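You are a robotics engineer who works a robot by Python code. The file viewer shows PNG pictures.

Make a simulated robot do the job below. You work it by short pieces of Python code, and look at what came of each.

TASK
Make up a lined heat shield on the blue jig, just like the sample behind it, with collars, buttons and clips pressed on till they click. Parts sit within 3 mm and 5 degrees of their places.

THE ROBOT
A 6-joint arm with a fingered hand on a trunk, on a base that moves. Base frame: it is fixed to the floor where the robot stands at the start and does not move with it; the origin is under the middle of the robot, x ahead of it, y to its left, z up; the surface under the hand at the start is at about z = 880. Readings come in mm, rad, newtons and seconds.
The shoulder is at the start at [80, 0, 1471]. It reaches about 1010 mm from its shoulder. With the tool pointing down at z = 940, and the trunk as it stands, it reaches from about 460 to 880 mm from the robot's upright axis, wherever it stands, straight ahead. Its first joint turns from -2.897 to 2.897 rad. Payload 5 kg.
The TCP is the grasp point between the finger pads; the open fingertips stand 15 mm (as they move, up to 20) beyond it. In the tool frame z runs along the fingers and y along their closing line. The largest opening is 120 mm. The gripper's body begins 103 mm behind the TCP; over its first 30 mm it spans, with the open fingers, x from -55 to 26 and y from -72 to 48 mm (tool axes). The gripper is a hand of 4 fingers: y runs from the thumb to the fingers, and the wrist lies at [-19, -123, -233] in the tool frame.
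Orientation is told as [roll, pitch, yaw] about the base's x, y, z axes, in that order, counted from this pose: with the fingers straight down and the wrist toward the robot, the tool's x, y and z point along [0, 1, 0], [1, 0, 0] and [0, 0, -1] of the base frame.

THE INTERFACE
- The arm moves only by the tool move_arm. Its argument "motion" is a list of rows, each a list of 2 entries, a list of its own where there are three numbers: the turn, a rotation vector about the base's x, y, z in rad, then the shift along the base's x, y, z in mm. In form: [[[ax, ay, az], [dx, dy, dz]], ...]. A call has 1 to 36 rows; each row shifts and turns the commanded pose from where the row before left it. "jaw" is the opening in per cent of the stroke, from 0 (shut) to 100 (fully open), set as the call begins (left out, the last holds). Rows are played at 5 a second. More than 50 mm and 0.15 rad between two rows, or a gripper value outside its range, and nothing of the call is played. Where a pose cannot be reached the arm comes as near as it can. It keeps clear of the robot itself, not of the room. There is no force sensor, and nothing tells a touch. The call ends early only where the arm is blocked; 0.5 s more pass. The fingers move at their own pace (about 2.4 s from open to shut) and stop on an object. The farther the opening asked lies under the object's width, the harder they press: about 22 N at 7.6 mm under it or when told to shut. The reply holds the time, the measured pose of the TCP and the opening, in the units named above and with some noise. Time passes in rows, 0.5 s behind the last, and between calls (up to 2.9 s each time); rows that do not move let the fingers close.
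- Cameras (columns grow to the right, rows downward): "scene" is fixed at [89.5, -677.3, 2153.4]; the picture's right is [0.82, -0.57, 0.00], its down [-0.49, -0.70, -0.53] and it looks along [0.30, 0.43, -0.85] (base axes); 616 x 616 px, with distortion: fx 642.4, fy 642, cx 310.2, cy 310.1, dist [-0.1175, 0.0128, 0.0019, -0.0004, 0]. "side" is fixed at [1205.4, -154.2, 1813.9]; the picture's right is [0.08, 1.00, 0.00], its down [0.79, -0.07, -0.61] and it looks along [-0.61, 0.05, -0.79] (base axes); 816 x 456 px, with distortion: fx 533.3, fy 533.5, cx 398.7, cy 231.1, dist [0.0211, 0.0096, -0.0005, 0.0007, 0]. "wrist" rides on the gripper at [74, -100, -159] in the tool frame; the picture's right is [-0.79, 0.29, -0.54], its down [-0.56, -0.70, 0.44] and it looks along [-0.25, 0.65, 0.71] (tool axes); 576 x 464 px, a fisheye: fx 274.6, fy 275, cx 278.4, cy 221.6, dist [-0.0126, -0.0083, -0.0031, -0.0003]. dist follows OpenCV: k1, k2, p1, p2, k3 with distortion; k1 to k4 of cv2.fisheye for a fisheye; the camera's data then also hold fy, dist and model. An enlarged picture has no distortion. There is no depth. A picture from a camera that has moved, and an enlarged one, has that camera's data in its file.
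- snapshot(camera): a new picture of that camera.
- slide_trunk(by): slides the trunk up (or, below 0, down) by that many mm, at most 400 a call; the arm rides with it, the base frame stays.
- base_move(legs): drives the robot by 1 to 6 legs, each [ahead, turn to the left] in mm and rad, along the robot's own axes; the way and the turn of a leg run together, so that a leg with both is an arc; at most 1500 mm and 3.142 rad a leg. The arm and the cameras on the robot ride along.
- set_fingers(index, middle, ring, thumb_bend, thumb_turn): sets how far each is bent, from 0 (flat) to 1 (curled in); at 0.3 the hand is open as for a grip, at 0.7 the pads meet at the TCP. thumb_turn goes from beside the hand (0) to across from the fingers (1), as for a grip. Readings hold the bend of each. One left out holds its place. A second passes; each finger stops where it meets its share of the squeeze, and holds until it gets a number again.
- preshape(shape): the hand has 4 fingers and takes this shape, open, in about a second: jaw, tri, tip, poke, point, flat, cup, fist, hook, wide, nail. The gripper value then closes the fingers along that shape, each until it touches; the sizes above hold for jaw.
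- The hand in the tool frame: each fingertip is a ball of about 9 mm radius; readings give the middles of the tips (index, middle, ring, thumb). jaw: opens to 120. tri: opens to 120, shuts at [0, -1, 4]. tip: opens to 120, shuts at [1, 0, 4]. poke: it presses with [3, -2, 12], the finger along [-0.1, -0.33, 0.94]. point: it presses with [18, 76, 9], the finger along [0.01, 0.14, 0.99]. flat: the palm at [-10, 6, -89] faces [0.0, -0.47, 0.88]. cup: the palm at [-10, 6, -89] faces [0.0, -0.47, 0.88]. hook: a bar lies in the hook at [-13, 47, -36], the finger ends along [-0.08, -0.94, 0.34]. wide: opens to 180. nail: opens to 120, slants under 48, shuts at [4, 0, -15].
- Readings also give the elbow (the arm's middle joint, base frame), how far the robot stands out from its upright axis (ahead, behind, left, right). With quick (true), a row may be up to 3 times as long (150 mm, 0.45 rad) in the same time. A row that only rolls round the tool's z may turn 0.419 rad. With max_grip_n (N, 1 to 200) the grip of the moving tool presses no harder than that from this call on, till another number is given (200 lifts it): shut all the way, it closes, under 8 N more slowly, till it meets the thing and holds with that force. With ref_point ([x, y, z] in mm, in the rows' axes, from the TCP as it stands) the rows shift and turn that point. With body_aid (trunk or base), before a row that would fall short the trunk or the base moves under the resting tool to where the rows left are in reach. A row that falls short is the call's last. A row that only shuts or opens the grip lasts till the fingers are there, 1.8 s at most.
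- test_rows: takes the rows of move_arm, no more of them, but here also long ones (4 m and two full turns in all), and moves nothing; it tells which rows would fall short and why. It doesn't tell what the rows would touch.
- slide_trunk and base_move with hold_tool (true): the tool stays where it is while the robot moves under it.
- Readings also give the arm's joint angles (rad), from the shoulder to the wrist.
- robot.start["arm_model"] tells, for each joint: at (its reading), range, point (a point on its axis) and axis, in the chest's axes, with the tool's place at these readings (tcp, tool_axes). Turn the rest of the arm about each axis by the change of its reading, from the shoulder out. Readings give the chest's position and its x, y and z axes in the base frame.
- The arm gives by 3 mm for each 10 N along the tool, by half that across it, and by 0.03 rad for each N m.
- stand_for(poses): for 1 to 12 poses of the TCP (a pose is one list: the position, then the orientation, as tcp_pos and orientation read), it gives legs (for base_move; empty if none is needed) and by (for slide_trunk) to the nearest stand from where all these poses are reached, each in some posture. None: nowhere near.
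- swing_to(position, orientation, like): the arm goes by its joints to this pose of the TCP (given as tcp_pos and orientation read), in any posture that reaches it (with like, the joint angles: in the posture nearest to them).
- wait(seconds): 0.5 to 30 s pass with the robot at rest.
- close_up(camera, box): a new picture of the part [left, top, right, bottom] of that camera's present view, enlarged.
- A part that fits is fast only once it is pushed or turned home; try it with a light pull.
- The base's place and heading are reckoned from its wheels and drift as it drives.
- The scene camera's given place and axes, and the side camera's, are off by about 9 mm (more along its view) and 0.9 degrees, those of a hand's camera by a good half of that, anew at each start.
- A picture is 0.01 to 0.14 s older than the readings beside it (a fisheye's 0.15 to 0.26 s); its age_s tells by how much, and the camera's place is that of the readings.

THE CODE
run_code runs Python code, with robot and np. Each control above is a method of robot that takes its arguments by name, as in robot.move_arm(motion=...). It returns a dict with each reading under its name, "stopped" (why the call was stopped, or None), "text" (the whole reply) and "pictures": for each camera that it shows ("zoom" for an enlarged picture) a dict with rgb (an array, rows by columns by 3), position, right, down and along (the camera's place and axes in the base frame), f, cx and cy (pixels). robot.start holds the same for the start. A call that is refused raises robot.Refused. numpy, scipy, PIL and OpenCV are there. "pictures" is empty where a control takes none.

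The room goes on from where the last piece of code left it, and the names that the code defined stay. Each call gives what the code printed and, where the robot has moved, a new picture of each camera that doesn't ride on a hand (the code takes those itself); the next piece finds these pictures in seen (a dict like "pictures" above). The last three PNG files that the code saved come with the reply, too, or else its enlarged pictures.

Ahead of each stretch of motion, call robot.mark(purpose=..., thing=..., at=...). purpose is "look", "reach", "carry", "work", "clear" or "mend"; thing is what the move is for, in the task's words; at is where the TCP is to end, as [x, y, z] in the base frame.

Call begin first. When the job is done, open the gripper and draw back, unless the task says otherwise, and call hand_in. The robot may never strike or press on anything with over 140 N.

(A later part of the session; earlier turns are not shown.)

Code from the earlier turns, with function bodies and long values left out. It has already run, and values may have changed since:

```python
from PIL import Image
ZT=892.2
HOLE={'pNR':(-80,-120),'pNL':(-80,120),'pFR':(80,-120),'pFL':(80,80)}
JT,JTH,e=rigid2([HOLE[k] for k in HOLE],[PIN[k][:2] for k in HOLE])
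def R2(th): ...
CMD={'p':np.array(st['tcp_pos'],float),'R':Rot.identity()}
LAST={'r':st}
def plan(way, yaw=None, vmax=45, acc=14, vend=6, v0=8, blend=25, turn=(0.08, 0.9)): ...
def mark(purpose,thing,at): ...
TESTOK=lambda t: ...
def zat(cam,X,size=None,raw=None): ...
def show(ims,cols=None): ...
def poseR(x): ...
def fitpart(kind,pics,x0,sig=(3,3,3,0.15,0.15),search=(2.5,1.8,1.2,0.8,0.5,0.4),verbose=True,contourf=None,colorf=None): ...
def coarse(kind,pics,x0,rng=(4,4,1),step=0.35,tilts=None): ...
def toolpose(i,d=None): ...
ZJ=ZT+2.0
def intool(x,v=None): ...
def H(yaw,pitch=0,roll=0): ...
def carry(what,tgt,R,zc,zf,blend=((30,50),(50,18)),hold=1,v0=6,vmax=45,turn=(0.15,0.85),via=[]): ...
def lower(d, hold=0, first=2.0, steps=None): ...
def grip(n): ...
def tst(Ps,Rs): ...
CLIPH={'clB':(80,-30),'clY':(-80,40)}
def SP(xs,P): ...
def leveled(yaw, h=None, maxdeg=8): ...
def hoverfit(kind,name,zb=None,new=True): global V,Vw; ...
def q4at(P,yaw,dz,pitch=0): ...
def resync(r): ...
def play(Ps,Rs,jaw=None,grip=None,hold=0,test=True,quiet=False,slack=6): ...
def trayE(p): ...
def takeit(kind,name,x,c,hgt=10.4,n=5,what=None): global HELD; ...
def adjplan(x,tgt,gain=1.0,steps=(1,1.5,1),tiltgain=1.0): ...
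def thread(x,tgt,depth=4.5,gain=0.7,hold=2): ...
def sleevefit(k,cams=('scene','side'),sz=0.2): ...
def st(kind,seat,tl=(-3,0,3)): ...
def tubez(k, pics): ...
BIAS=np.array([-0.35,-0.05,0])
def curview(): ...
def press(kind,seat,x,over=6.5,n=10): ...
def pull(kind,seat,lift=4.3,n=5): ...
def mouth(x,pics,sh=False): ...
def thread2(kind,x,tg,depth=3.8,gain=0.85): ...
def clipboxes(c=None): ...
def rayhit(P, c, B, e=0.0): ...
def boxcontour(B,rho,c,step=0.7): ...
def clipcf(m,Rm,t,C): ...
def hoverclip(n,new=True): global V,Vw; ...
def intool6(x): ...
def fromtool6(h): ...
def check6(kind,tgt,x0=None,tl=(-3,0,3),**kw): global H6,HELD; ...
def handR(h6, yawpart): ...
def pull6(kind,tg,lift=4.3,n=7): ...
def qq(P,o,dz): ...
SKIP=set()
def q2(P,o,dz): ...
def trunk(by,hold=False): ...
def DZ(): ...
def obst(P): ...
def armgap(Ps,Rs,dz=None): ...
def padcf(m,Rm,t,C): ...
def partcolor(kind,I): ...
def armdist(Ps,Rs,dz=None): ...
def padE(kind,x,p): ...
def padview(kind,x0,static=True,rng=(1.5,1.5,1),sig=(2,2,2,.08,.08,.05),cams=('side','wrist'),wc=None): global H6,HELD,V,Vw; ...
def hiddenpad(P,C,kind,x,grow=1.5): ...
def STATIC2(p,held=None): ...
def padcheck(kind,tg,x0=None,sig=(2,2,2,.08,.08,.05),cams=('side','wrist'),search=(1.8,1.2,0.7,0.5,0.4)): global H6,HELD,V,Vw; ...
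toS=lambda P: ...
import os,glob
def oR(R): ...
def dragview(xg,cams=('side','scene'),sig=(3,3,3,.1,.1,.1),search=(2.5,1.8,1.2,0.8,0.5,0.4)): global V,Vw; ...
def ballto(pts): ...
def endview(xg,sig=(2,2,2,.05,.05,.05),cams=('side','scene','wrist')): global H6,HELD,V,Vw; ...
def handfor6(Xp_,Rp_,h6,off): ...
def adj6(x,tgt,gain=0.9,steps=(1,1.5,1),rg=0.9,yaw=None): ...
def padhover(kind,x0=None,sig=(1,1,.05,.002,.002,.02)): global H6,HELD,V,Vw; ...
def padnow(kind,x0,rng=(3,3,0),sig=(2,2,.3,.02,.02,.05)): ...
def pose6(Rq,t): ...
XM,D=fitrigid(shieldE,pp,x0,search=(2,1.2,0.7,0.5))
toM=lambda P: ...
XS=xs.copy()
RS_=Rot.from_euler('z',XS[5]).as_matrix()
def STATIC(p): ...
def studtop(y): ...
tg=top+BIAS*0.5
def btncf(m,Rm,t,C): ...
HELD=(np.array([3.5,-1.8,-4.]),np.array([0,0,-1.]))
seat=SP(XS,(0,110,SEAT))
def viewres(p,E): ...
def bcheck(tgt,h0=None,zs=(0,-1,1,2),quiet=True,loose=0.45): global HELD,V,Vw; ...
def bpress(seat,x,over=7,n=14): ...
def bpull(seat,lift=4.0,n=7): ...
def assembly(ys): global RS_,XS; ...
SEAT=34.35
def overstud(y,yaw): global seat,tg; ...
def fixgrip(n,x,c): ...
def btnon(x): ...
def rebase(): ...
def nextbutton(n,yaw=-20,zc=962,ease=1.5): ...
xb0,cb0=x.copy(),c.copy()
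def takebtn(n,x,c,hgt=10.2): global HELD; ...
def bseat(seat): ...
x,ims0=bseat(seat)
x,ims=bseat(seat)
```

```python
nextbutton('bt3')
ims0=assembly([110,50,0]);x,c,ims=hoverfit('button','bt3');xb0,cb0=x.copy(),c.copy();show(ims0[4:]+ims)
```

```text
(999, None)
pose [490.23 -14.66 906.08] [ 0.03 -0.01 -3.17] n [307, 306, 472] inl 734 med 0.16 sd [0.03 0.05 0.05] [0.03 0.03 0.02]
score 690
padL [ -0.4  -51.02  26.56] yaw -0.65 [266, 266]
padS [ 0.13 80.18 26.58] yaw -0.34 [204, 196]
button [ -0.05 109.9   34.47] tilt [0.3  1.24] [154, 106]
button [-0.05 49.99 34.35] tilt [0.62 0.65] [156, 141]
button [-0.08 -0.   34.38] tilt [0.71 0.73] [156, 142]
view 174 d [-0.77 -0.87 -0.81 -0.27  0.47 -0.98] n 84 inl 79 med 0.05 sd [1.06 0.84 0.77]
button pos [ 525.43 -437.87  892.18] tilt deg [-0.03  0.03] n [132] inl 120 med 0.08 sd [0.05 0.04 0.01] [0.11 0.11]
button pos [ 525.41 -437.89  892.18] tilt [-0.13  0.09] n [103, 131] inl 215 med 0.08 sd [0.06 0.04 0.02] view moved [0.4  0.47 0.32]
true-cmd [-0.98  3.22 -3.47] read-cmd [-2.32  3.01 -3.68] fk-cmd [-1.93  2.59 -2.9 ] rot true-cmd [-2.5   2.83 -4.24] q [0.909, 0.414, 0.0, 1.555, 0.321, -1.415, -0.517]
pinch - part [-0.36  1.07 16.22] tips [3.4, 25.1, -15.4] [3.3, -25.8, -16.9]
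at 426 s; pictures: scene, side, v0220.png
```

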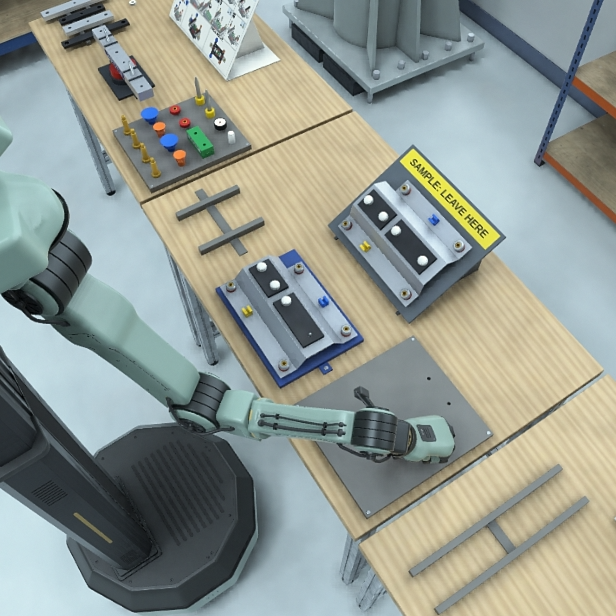

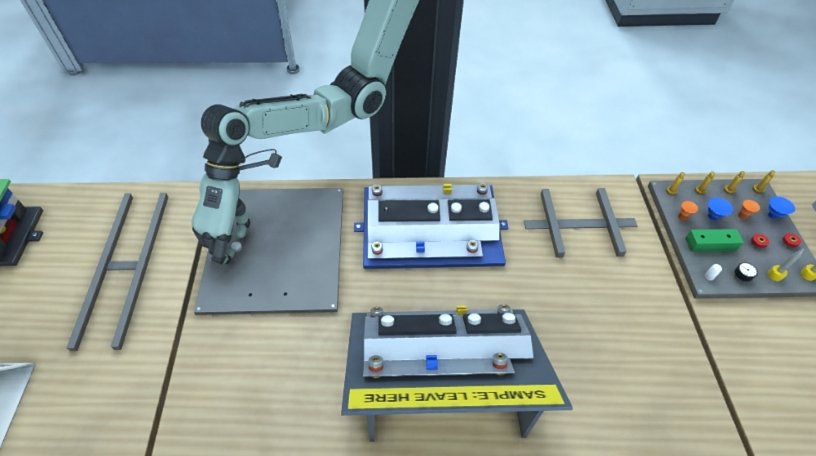

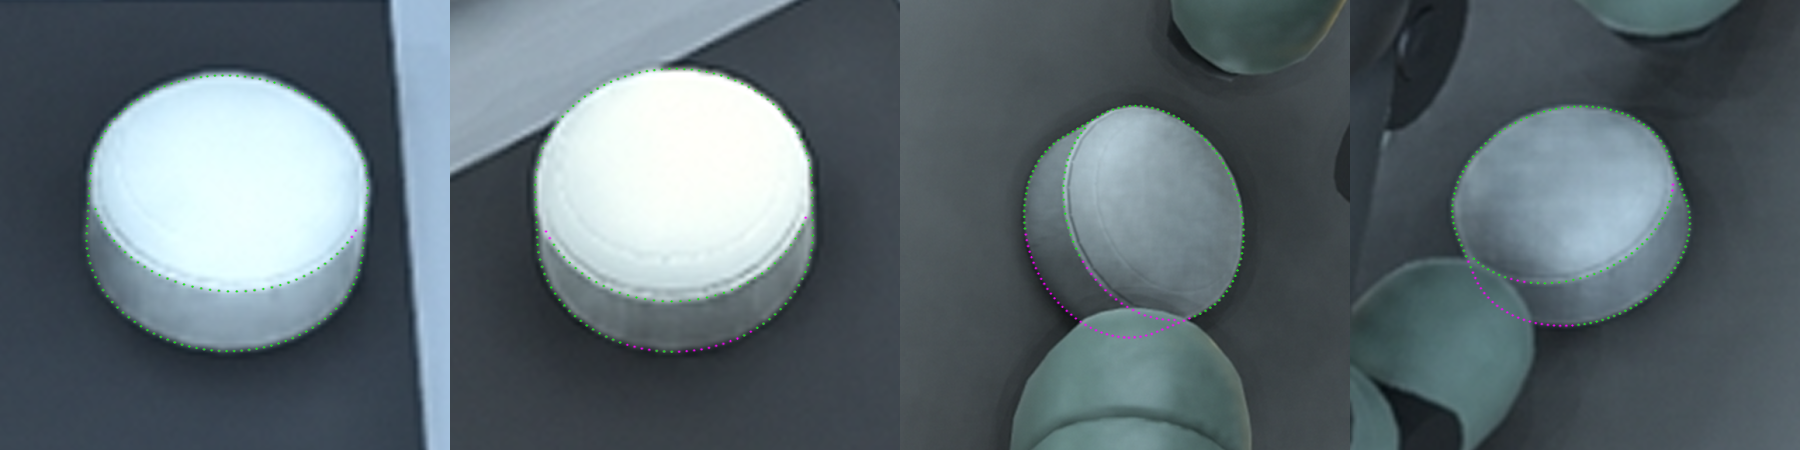

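```python
def overstud(y,yaw):
    global tg,seat
    tg=studtop(y)+BIAS*0.3;seat=SP(XS,(0,y,SEAT));R=leveled(yaw,maxdeg=1.2)
    carry('white button',tg+[0,0,5.5],R,960,seat[2],blend=((28,45),(40,16)),hold=3,v0=4,turn=(0.15,0.85));return bcheck(tg)
x,ims0=takebtn('bt3',xb0,cb0)
if x is not None and LAST['r']['width']>10 and abs(HELD[0][0]-3.5)<1.3:
    x,ims=overstud(-100,-32);ims0=ims0+ims
show(ims0)
```

```text
t 426.7 stop None tcp [525.1, -442.0, 885.8] meas-cmd [-0.34  1.85 -4.65] ori [-0.003, 0.011, -0.352] w 32.1 chestz 1388.7
   tips [[3.4, 25.1, -15.4], [-11.4, -4.5, -56.3], [-32.9, -9.0, -66.1], [3.3, -25.8, -16.9]] bend [0.71, 0.93, 0.95, 0.48, 1.0]
view 175 d [-0.73 -0.87 -1.64 -0.84 -0.6  -0.56] n 82 inl 82 med 0.05 sd [1.07 0.84 0.75]
button pos [ 525.46 -437.88  892.18] tilt deg [-0.03  0.04] n [131] inl 123 med 0.08 sd [0.05 0.04 0.01] [0.11 0.11]
button pos [ 525.43 -437.9   892.18] tilt [-0.12  0.11] n [113, 131] inl 223 med 0.07 sd [0.05 0.04 0.02] view moved [0.23 0.69 0.46]
true-cmd [-1.22  2.08 -3.25] read-cmd [-0.34  1.85 -4.65] fk-cmd [-0.88  1.95 -2.32] rot true-cmd [-2.76  3.05 -5.53] q [0.909, 0.414, 0.0, 1.538, 0.323, -1.398, -0.524]
pinch - part [-0.4  -0.7  10.41] tips [3.4, 25.1, -15.4] [3.3, -25.8, -16.9]
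tool err [-0.79 -0.13 -0.01]
t 428.2 stop None tcp [524.7, -442.0, 886.2] meas-cmd [-0.74  1.85 -4.25] ori [-0.003, 0.011, -0.352] w 15.8 chestz 1388.7
   tips [[6.4, 14.9, -15.2], [-9.9, -5.0, -61.2], [-33.1, -8.5, -70.7], [3.0, -20.4, -16.9]] bend [0.73, 0.96, 0.98, 0.48, 1.0]
>>> err [-1.98  0.38 -0.77] tilt [-0.91  0.62] score 132 med 0.05 [78, 90] in tool [ 3.57 -1.23 -4.16] hand dz -0.81 view moved [-0.52  1.1   0.55] w 15.8
t 431.6 stop None tcp [482.5, -116.7, 948.5] meas-cmd [-1.87  3.64 -2.65] ori [0.014, 0.009, -0.561] w 13.1 chestz 1388.7
   tips [[5.4, 14.2, -13.6], [-10.9, -2.4, -67.7], [-33.5, -5.4, -75.7], [3.5, -19.3, -15.8]] bend [0.74, 1.0, 1.0, 0.48, 1.0]
>>> err [-0.69  2.19  4.07] tilt [-0.03 -5.9 ] score 131 med 0.06 [87, 75] in tool [ 4.74 -1.87 -2.73] hand dz -0.01 view moved [ 0.08  0.31 -0.06] w 13.1
at 432 s; pictures: scene, side, v0221.png
```

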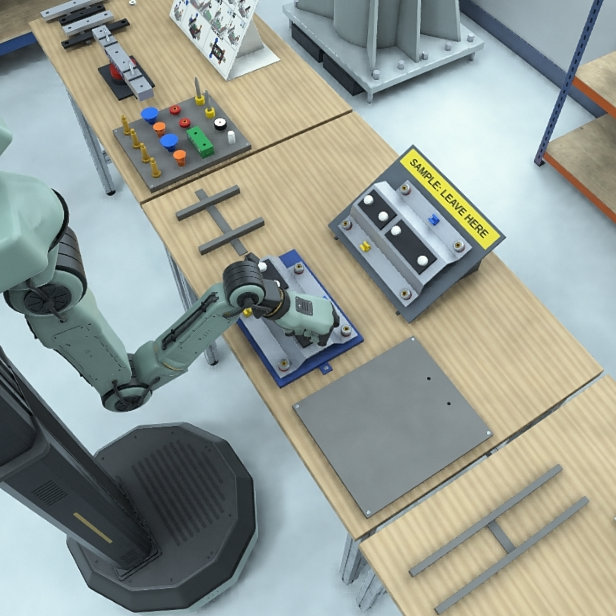

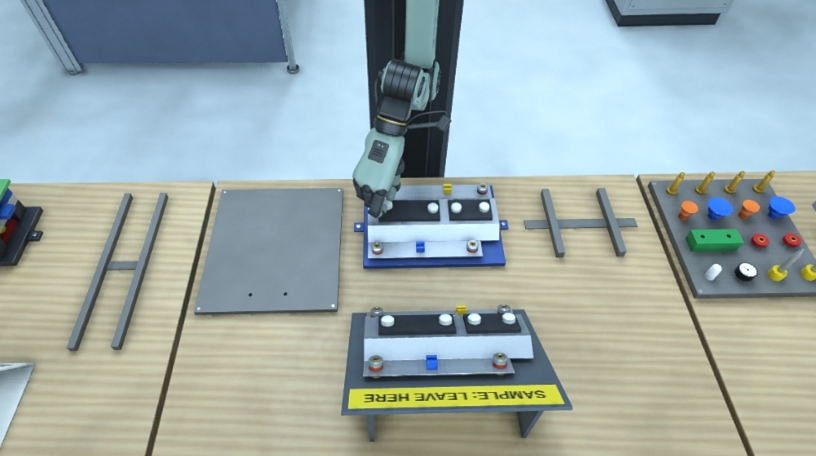

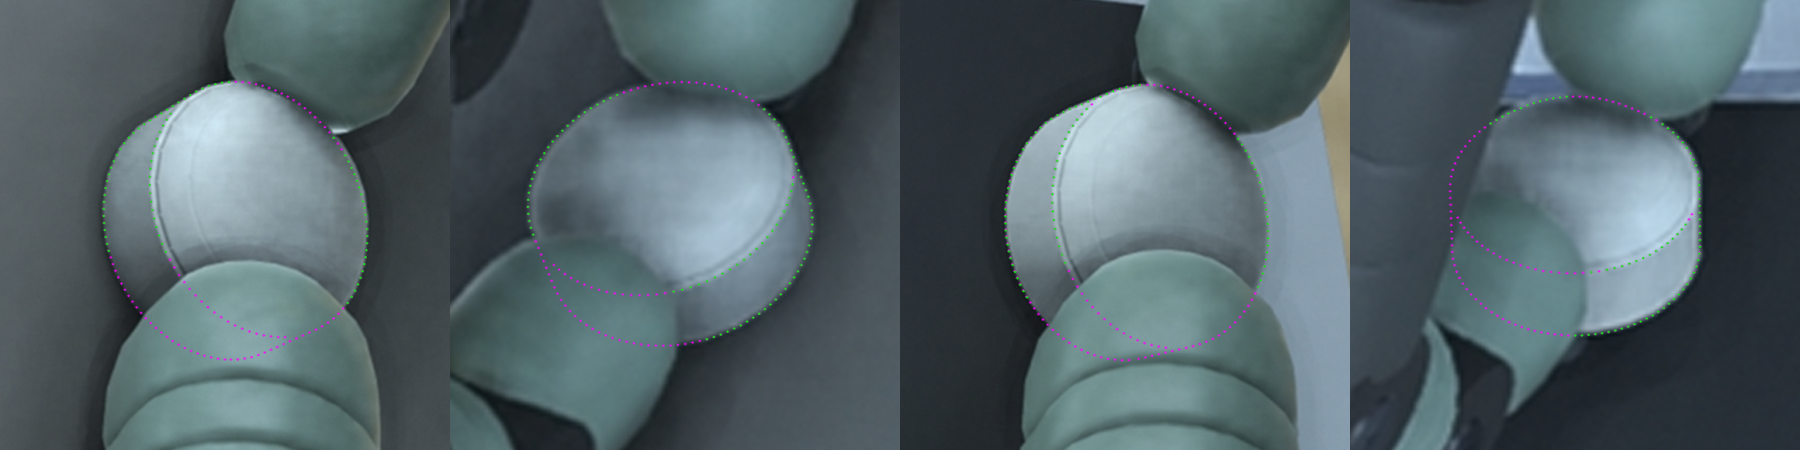

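```python
x,ims0=btnon(x);show(ims0)
```

```text
>>> err [ 0.21 -1.09  1.56] tilt [-0.09 -1.28] score 127 med 0.05 [83, 73] in tool [ 4.59 -1.7  -2.42] hand dz 0.47 view moved [-0.21 -0.23  0.17] w 13.4
NOT threaded
at 433 s; pictures: scene, side, v0222.png
```

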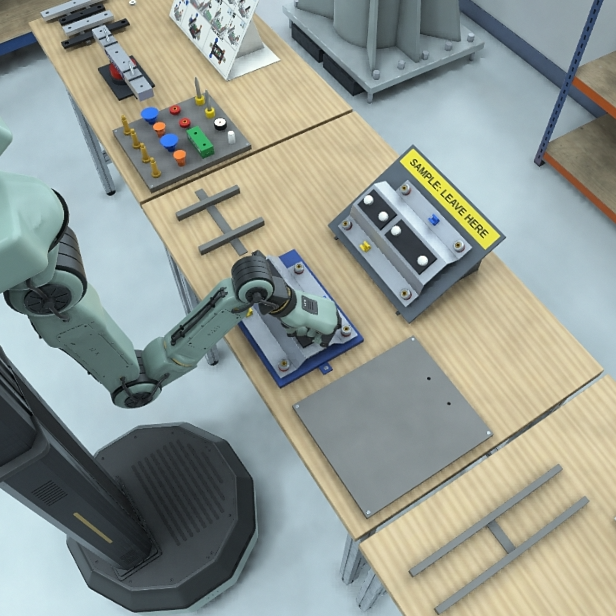

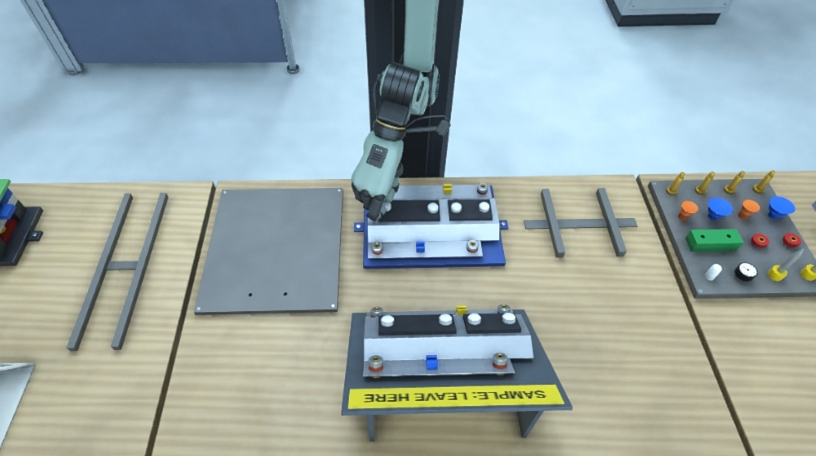

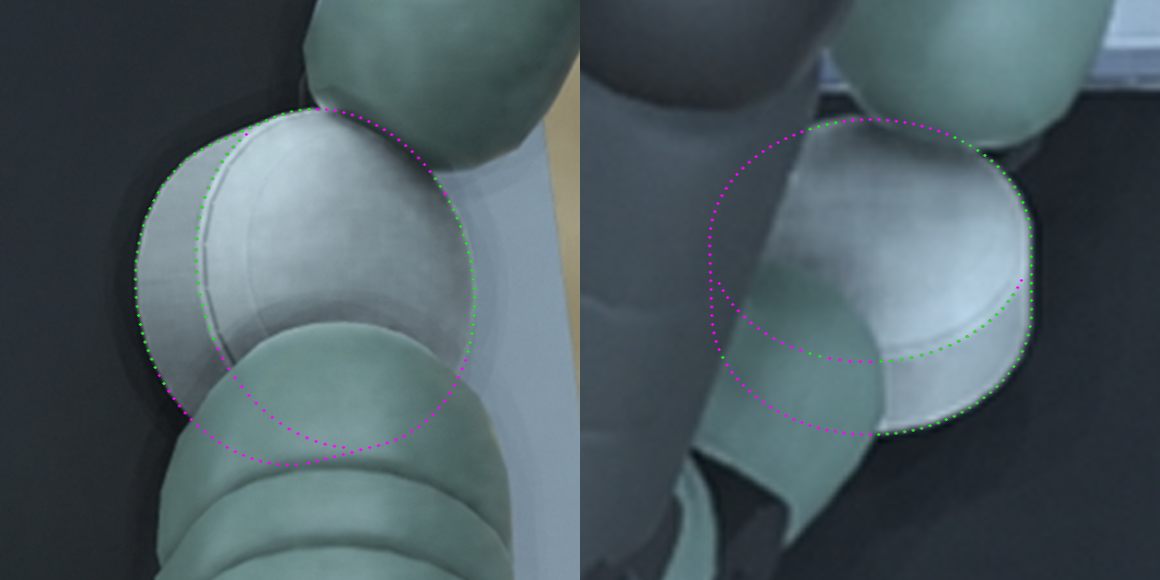

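```python
e=x[:3]-tg;p0=CMD['p'].copy();d=np.r_[-0.65*e[:2],0];L=e[2]+4.0
play([p0+d+[0,0,-z] for z in(0.4,0.3*L,0.65*L,L)],[CMD['R']]*4,hold=1,test=False,quiet=True);x,ims0=bcheck(seat)
if 2.0<x[2]-seat[2]<5.0 and np.hypot(*(x[:2]-seat[:2]))<1.2 and np.degrees(np.hypot(*x[3:5]))<4.5:
    x,ims=bpress(seat,x,over=7.5,n=13);x,ims=bseat(seat);ims0=ims0+ims
show(ims0)
```

```text
>>> err [0.23 0.21 3.07] tilt [-0.32 -0.35] score 132 med 0.05 [88, 72] in tool [ 4.66 -1.59 -2.43] hand dz 0.49 view moved [ 0.19  0.36 -0.14] w 13.4
t 435.0 stop None tcp [483.2, -119.2, 936.1] meas-cmd [-1.45  2.4   3.18] ori [-0.019, 0.063, -0.56] w 14.5 chestz 1388.9
   tips [[3.9, 13.6, -15.7], [-11.6, -3.3, -69.2], [-33.2, -5.1, -78.1], [3.7, -18.9, -17.2]] bend [0.74, 1.0, 1.0, 0.48, 1.0]
>>> err [-0.03 -0.1   0.06] tilt [-0.51  0.77] score 130 med 0.04 [80, 71] in tool [ 5.01 -2.05 -3.82] hand dz 6.14 view moved [ 0.11  0.2  -0.08] w 14.5
>>> err [-0.04 -0.09  0.07] tilt [-0.52  0.72] score 127 med 0.05 [77, 71] in tool [ 5.02 -2.06 -3.83] hand dz 6.14 view moved [ 0.12  0.23 -0.09] w 14.5
at 435 s; pictures: scene, side, v0223.png
```

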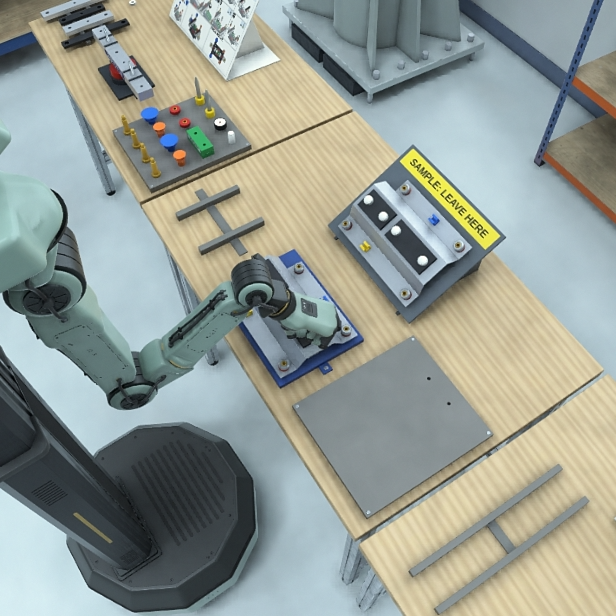

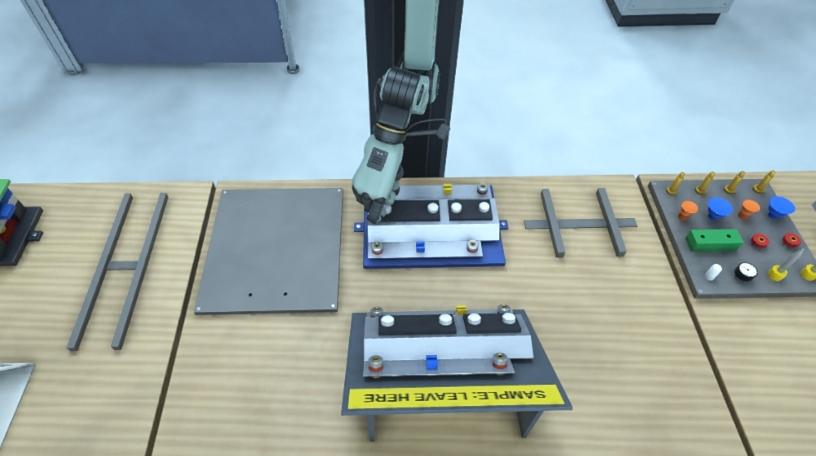

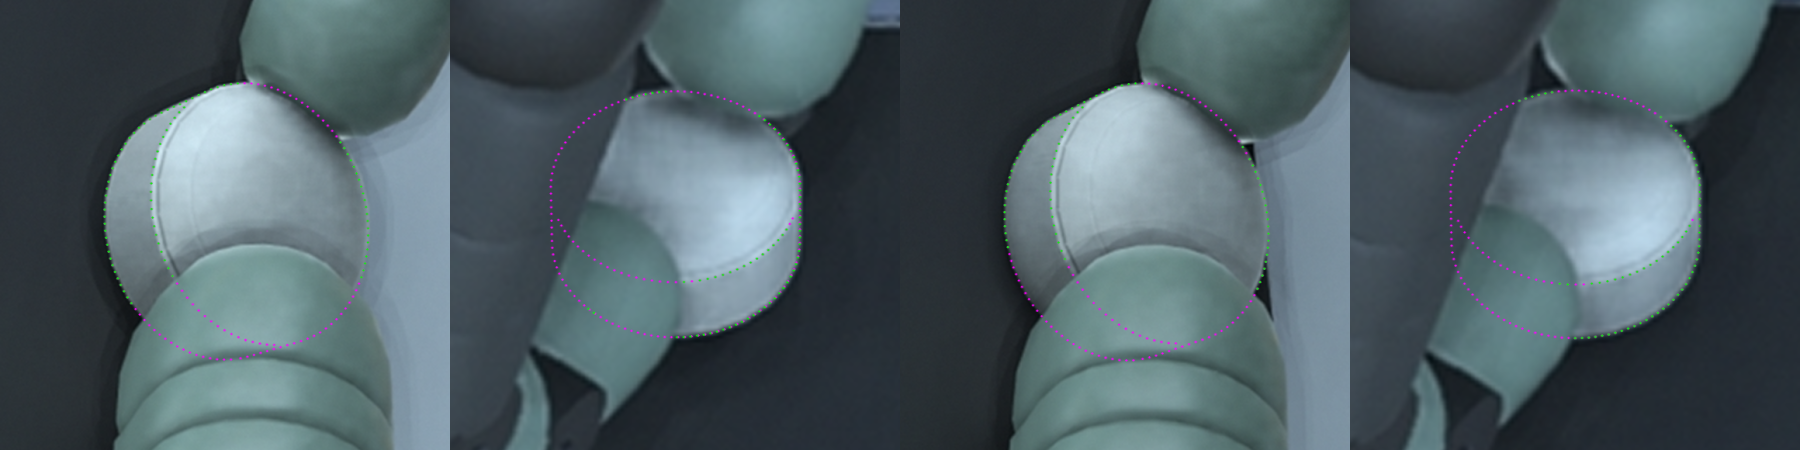

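```python
x,ims,xs=bpull(seat,lift=3.8);show(ims)
```

```text
t 436.3 stop None tcp [483.0, -119.1, 939.7] meas-cmd [-1.65  2.5  -3.15] ori [-0.022, 0.068, -0.559] w 11.2 chestz 1387.0
   tips [[4.6, 13.8, -14.3], [-11.6, -3.3, -69.2], [-32.7, -4.8, -77.7], [3.2, -18.9, -16.1]] bend [0.74, 1.0, 1.0, 0.48, 1.0]
pose [490.28 -14.84 906.36] [-0.12  0.06 -3.2 ] n [252, 170, 385] inl 604 med 0.12 sd [0.03 0.06 0.06] [0.04 0.04 0.02]
score 552
shield at stud rose 0.50
>>> err [-0.2  -0.08  0.59] tilt [-0.73  0.92] score 132 med 0.04 [79, 71] in tool [ 4.91 -2.21 -2.05] hand dz -1.51 view moved [ 0.12  0.17 -0.08] w 11.2
at 436 s; pictures: scene, side, v0224.png
```

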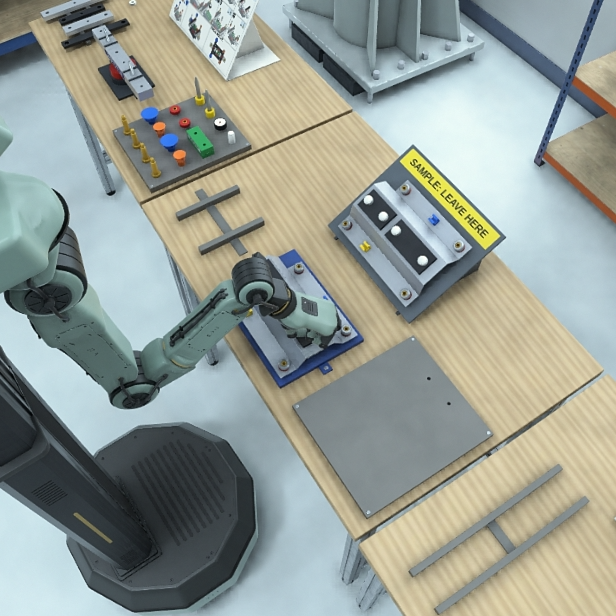

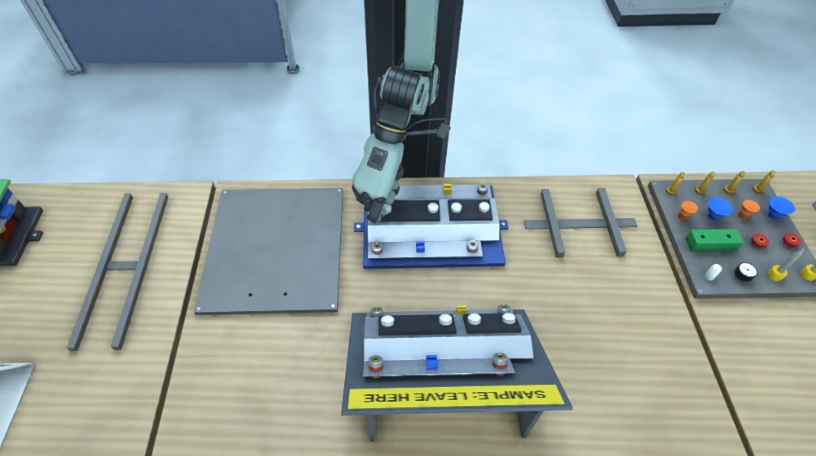

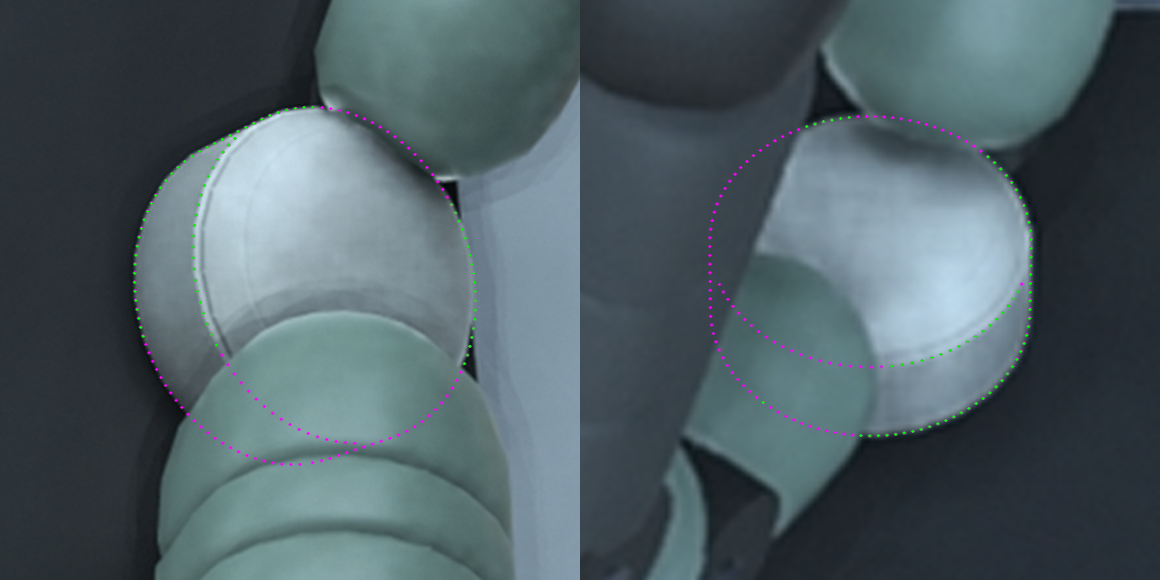

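```python
p0=CMD['p'].copy();END=np.array([505,-285,1040.]);R=H(-15)
mark('clear','white button',END)
play([p0-[0,0,2.0]],[CMD['R']],test=False,quiet=True,slack=8);play([],[],jaw=27,hold=1,quiet=True);p0=CMD['p'].copy()
Ps,Rs=plan([[p0[0],p0[1],1000],END],R,blend=[(28,60)],v0=6,acc=11,vend=6,turn=(0.25,0.95));t=tst(Ps,Rs);assert TESTOK(t),t
k=int(np.argmax(np.array(Ps)[:,2]>p0[2]+38))+1
play(Ps[:k],Rs[:k],test=False,quiet=True);r=play(Ps[k:],Rs[k:],jaw=100,grip=200,hold=3,test=False)
ims=assembly([110,50,0,-100]);print('shield vs jig',R2(-JTH)@(XS[:2]-JT),np.degrees(XS[5]-JTH),XS[2]-ZJ)
a=zat('side',[490,-16,925],1.45);b=zat('side',XM[:3]+[0,0,15],1.75);Image.fromarray(np.vstack([a['rgb'],b['rgb']])).resize((1224,1359),Image.BICUBIC).save('a.png')
a=zat('scene',[490,-16,925],1.65);b=zat('scene',XM[:3]+[0,0,15],1.65);Image.fromarray(np.hstack([a['rgb'],b['rgb']])).resize((1848,924),Image.BICUBIC).save('b.png')
```

```text
t 441.2 stop None tcp [503.6, -283.3, 1037.8] meas-cmd [-1.4  1.7 -2.2] ori [0.0, 0.001, -0.269] w 116.4 chestz 1387.0
   tips [[-0.8, 65.6, 3.6], [-11.3, -4.0, -56.4], [-32.8, -8.1, -65.9], [0.3, -69.9, 1.7]] bend [0.31, 0.93, 0.95, 0.3, 0.97]
pose [490.23 -14.67 906.07] [ 0.04 -0.02 -3.21] n [174, 277, 470] inl 637 med 0.15 sd [0.03 0.05 0.05] [0.04 0.03 0.02]
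score 605
padL [ -0.33 -51.04  26.58] yaw -0.62 [257, 94]
padS [ 0.11 80.2  26.59] yaw -0.32 [203, 196]
button [ -0.07 109.98  34.41] tilt [0.73 0.81] [154, 119]
button [-0.06 50.03 34.35] tilt [0.69 0.58] [156, 140]
button [-0.06  0.03 34.39] tilt [0.73 0.79] [155, 136]
button [   1.63 -100.05   36.54] tilt [0.1  1.23] [156, 2]
shield vs jig [-1.18  0.7 ] -0.008228591299828697 11.890626666522962
at 441 s; pictures: scene, side, a.png, b.png
```

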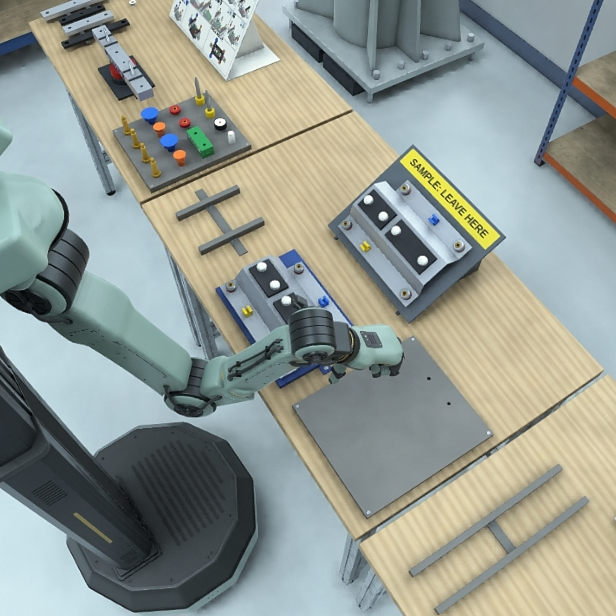

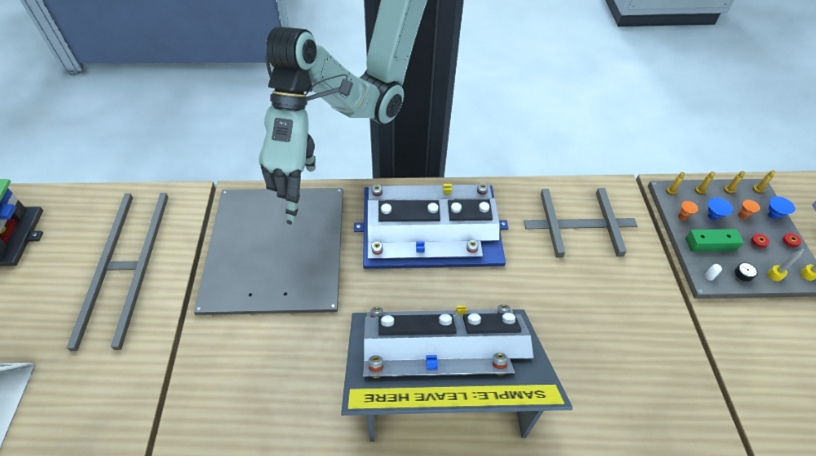

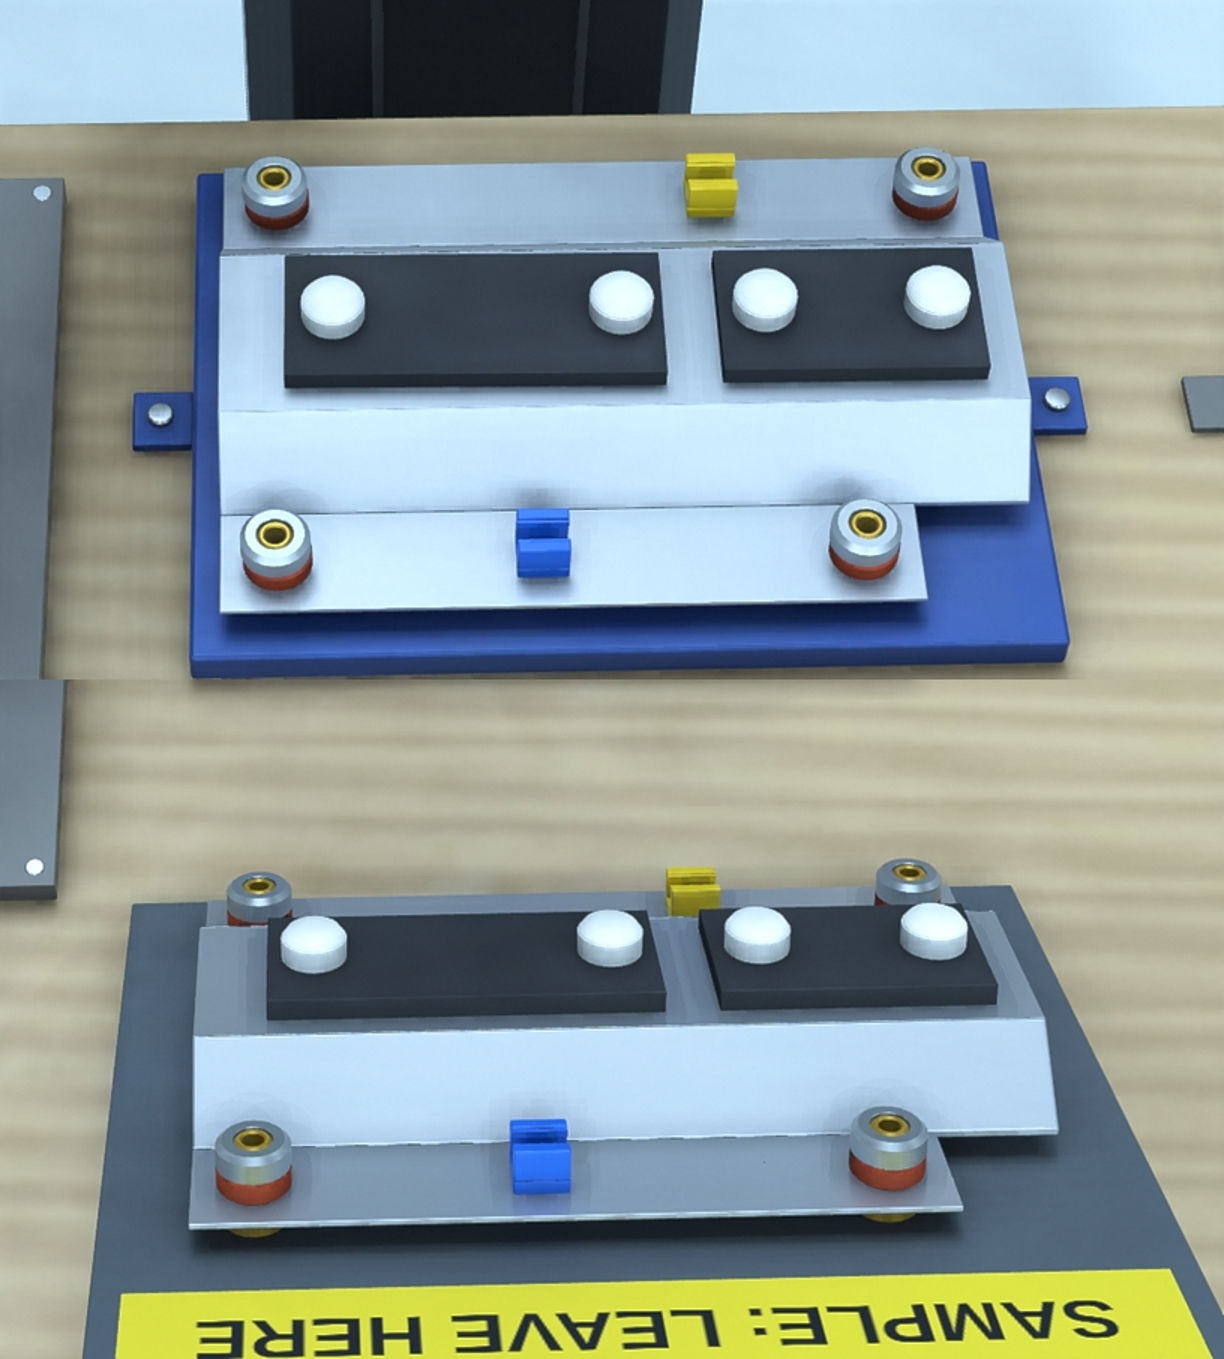

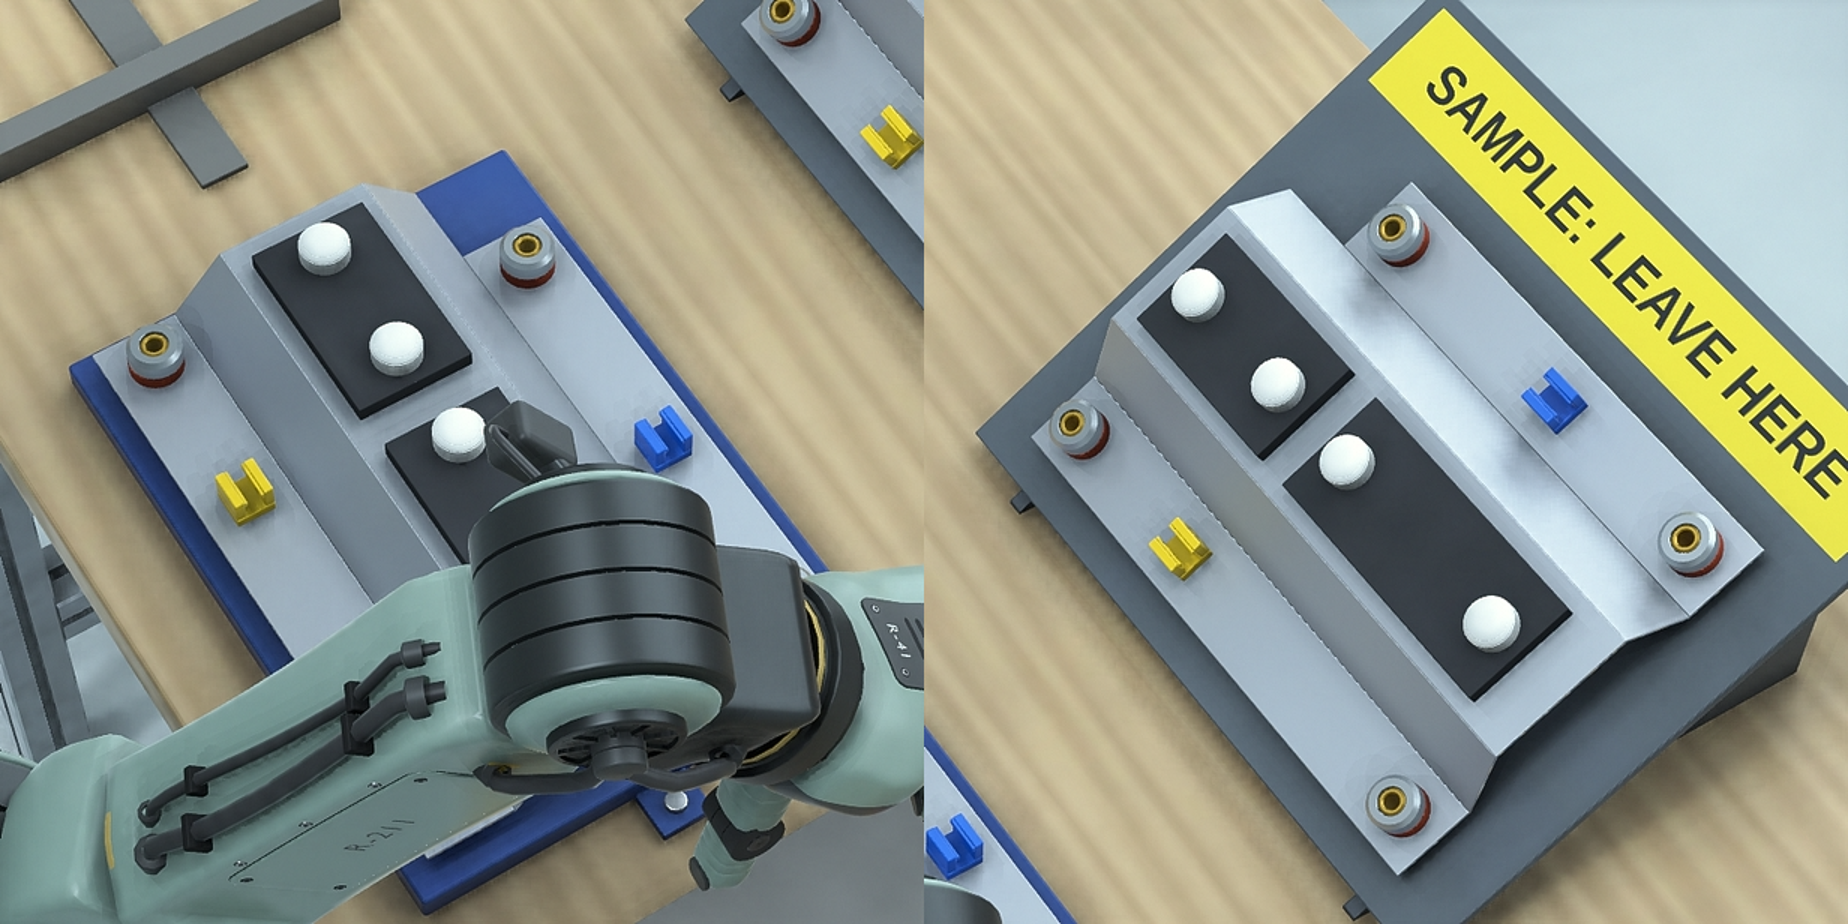

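```python
P=SP(XS,(-0.06,-100,34.3));x,D=fitpart('button',[zat('side',P,1.0)],np.r_[P,0,0],sig=(.02,1,2,.05,.05),search=(1,.7,.5,.4));print('button on stud axis',toS(x[:3]))
Rq=poseR(XM)
for k_,(hx,hy) in HOLE.items():
    out=[]
    for nm,O,Rm_,tl_ in(('mine',XS[:3],RS_,np.zeros(2)),('sample',XM[:3],Rq,XM[3:5])):
        P=O+Rm_@[hx,hy,8.2];pp=[zat('side',P,1.0)]+([] if nm=='mine' and hy<0 else [zat('scene',P,1.0)])
        xc=coarse('collar',pp,np.r_[P,tl_],(1,1,1));x,D=fitpart('collar',pp,xc if len(pp)>1 else np.r_[P,tl_],sig=(2 if len(pp)>1 else .3,2,2,.02,.02),search=(1,.7,.5,.4),verbose=False);out.append((nm,((x[:3]-O)@Rm_).round(1).tolist(),[len(d[1]) for d in D]))
    print(k_,out)
for k_,kind in(('clB','clipB'),('clY','clipY')):
    out=[]
    for nm,O,Rm_,x3 in(('mine',XS[:3],RS_,XS[3:]),('sample',XM[:3],Rq,XM[3:])):
        P=O+Rm_@[*CLIPH[k_],0.2];pp=[zat('side',P,1.0),zat('scene',P,1.0)];x,D=fitpart(kind,pp,np.r_[P,x3],sig=(2,2,2,.05,.05,.1),search=(1,.7,.5,.4),verbose=False);out.append((nm,((x[:3]-O)@Rm_).round(1).tolist(),round(float(np.degrees(x[5]-x3[2])),1)))
    print(k_,out)
f0=sorted(glob.glob('pics/*_scene.png'),key=lambda f:int(f.split('/')[1].split('_')[0]));A=np.array(Image.open(f0[0]).convert('RGB'));B=seen['scene']['rgb']
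A2=np.array(Image.open('pics/000_side.png').convert('RGB'));B2=seen['side']['rgb']
Image.fromarray(np.hstack([A,B])).save('a.png');Image.fromarray(np.hstack([A2,B2])).save('b.png')
```

```text
button pos [ 484.58 -114.57  940.55] tilt deg [0.1  1.29] n [156] inl 156 med 0.04 sd [0.02 0.07 0.09] [0.55 0.4 ]
button on stud axis [  -0.06 -100.06   34.48]
pNR [('mine', [-80.0, -120.9, 7.7], [281]), ('sample', [-80.2, -120.0, 7.9], [259, 291])]
pNL [('mine', [-78.9, 119.3, 8.8], [283, 264]), ('sample', [-80.0, 119.9, 8.1], [242, 273])]
pFR [('mine', [80.0, -120.8, 7.7], [167]), ('sample', [79.8, -120.1, 7.7], [251, 295])]
pFL [('mine', [80.8, 79.3, 8.6], [268, 288]), ('sample', [79.9, 79.9, 7.8], [250, 276])]
clB [('mine', [80.0, -30.0, 0.6], -0.6), ('sample', [79.9, -30.1, -0.3], -0.2)]
clY [('mine', [-80.0, 39.9, 0.5], -0.7), ('sample', [-80.2, 39.9, 0.0], -0.1)]
at 441 s; pictures: a.png, b.png
```

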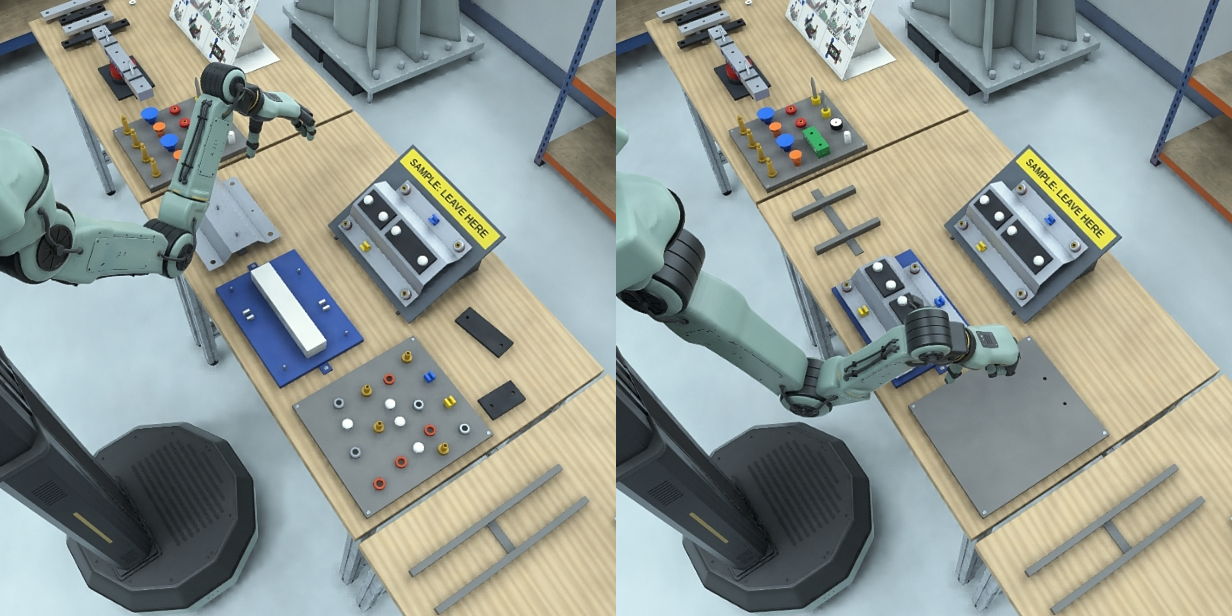

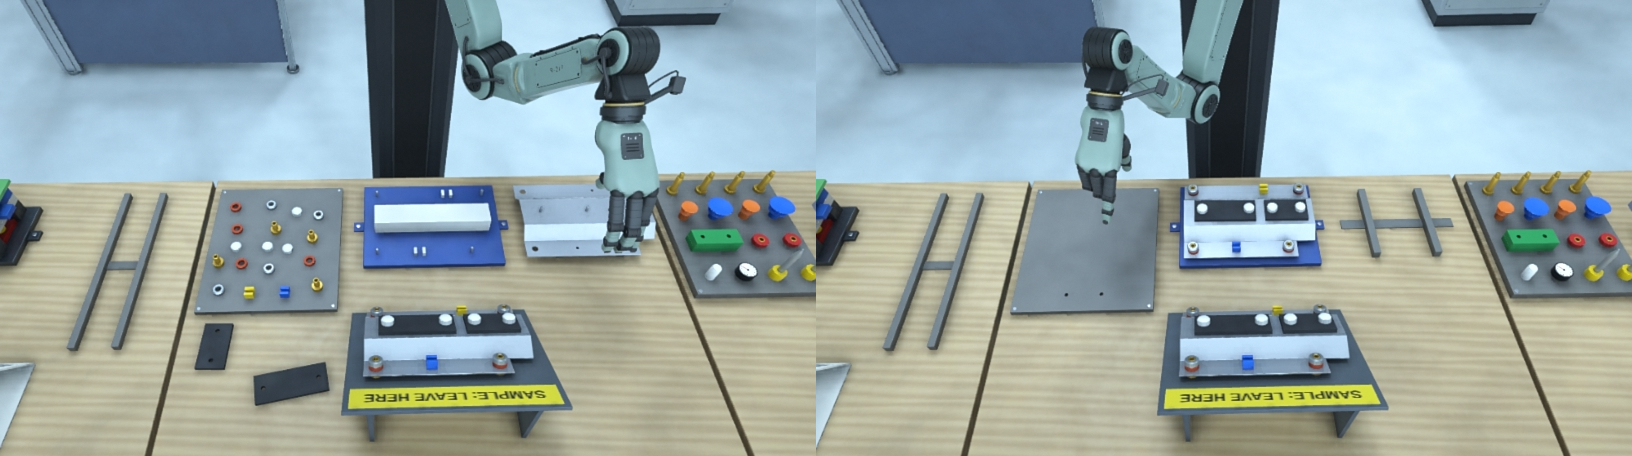

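Request:
hand_in()

```text
Handed in.
```

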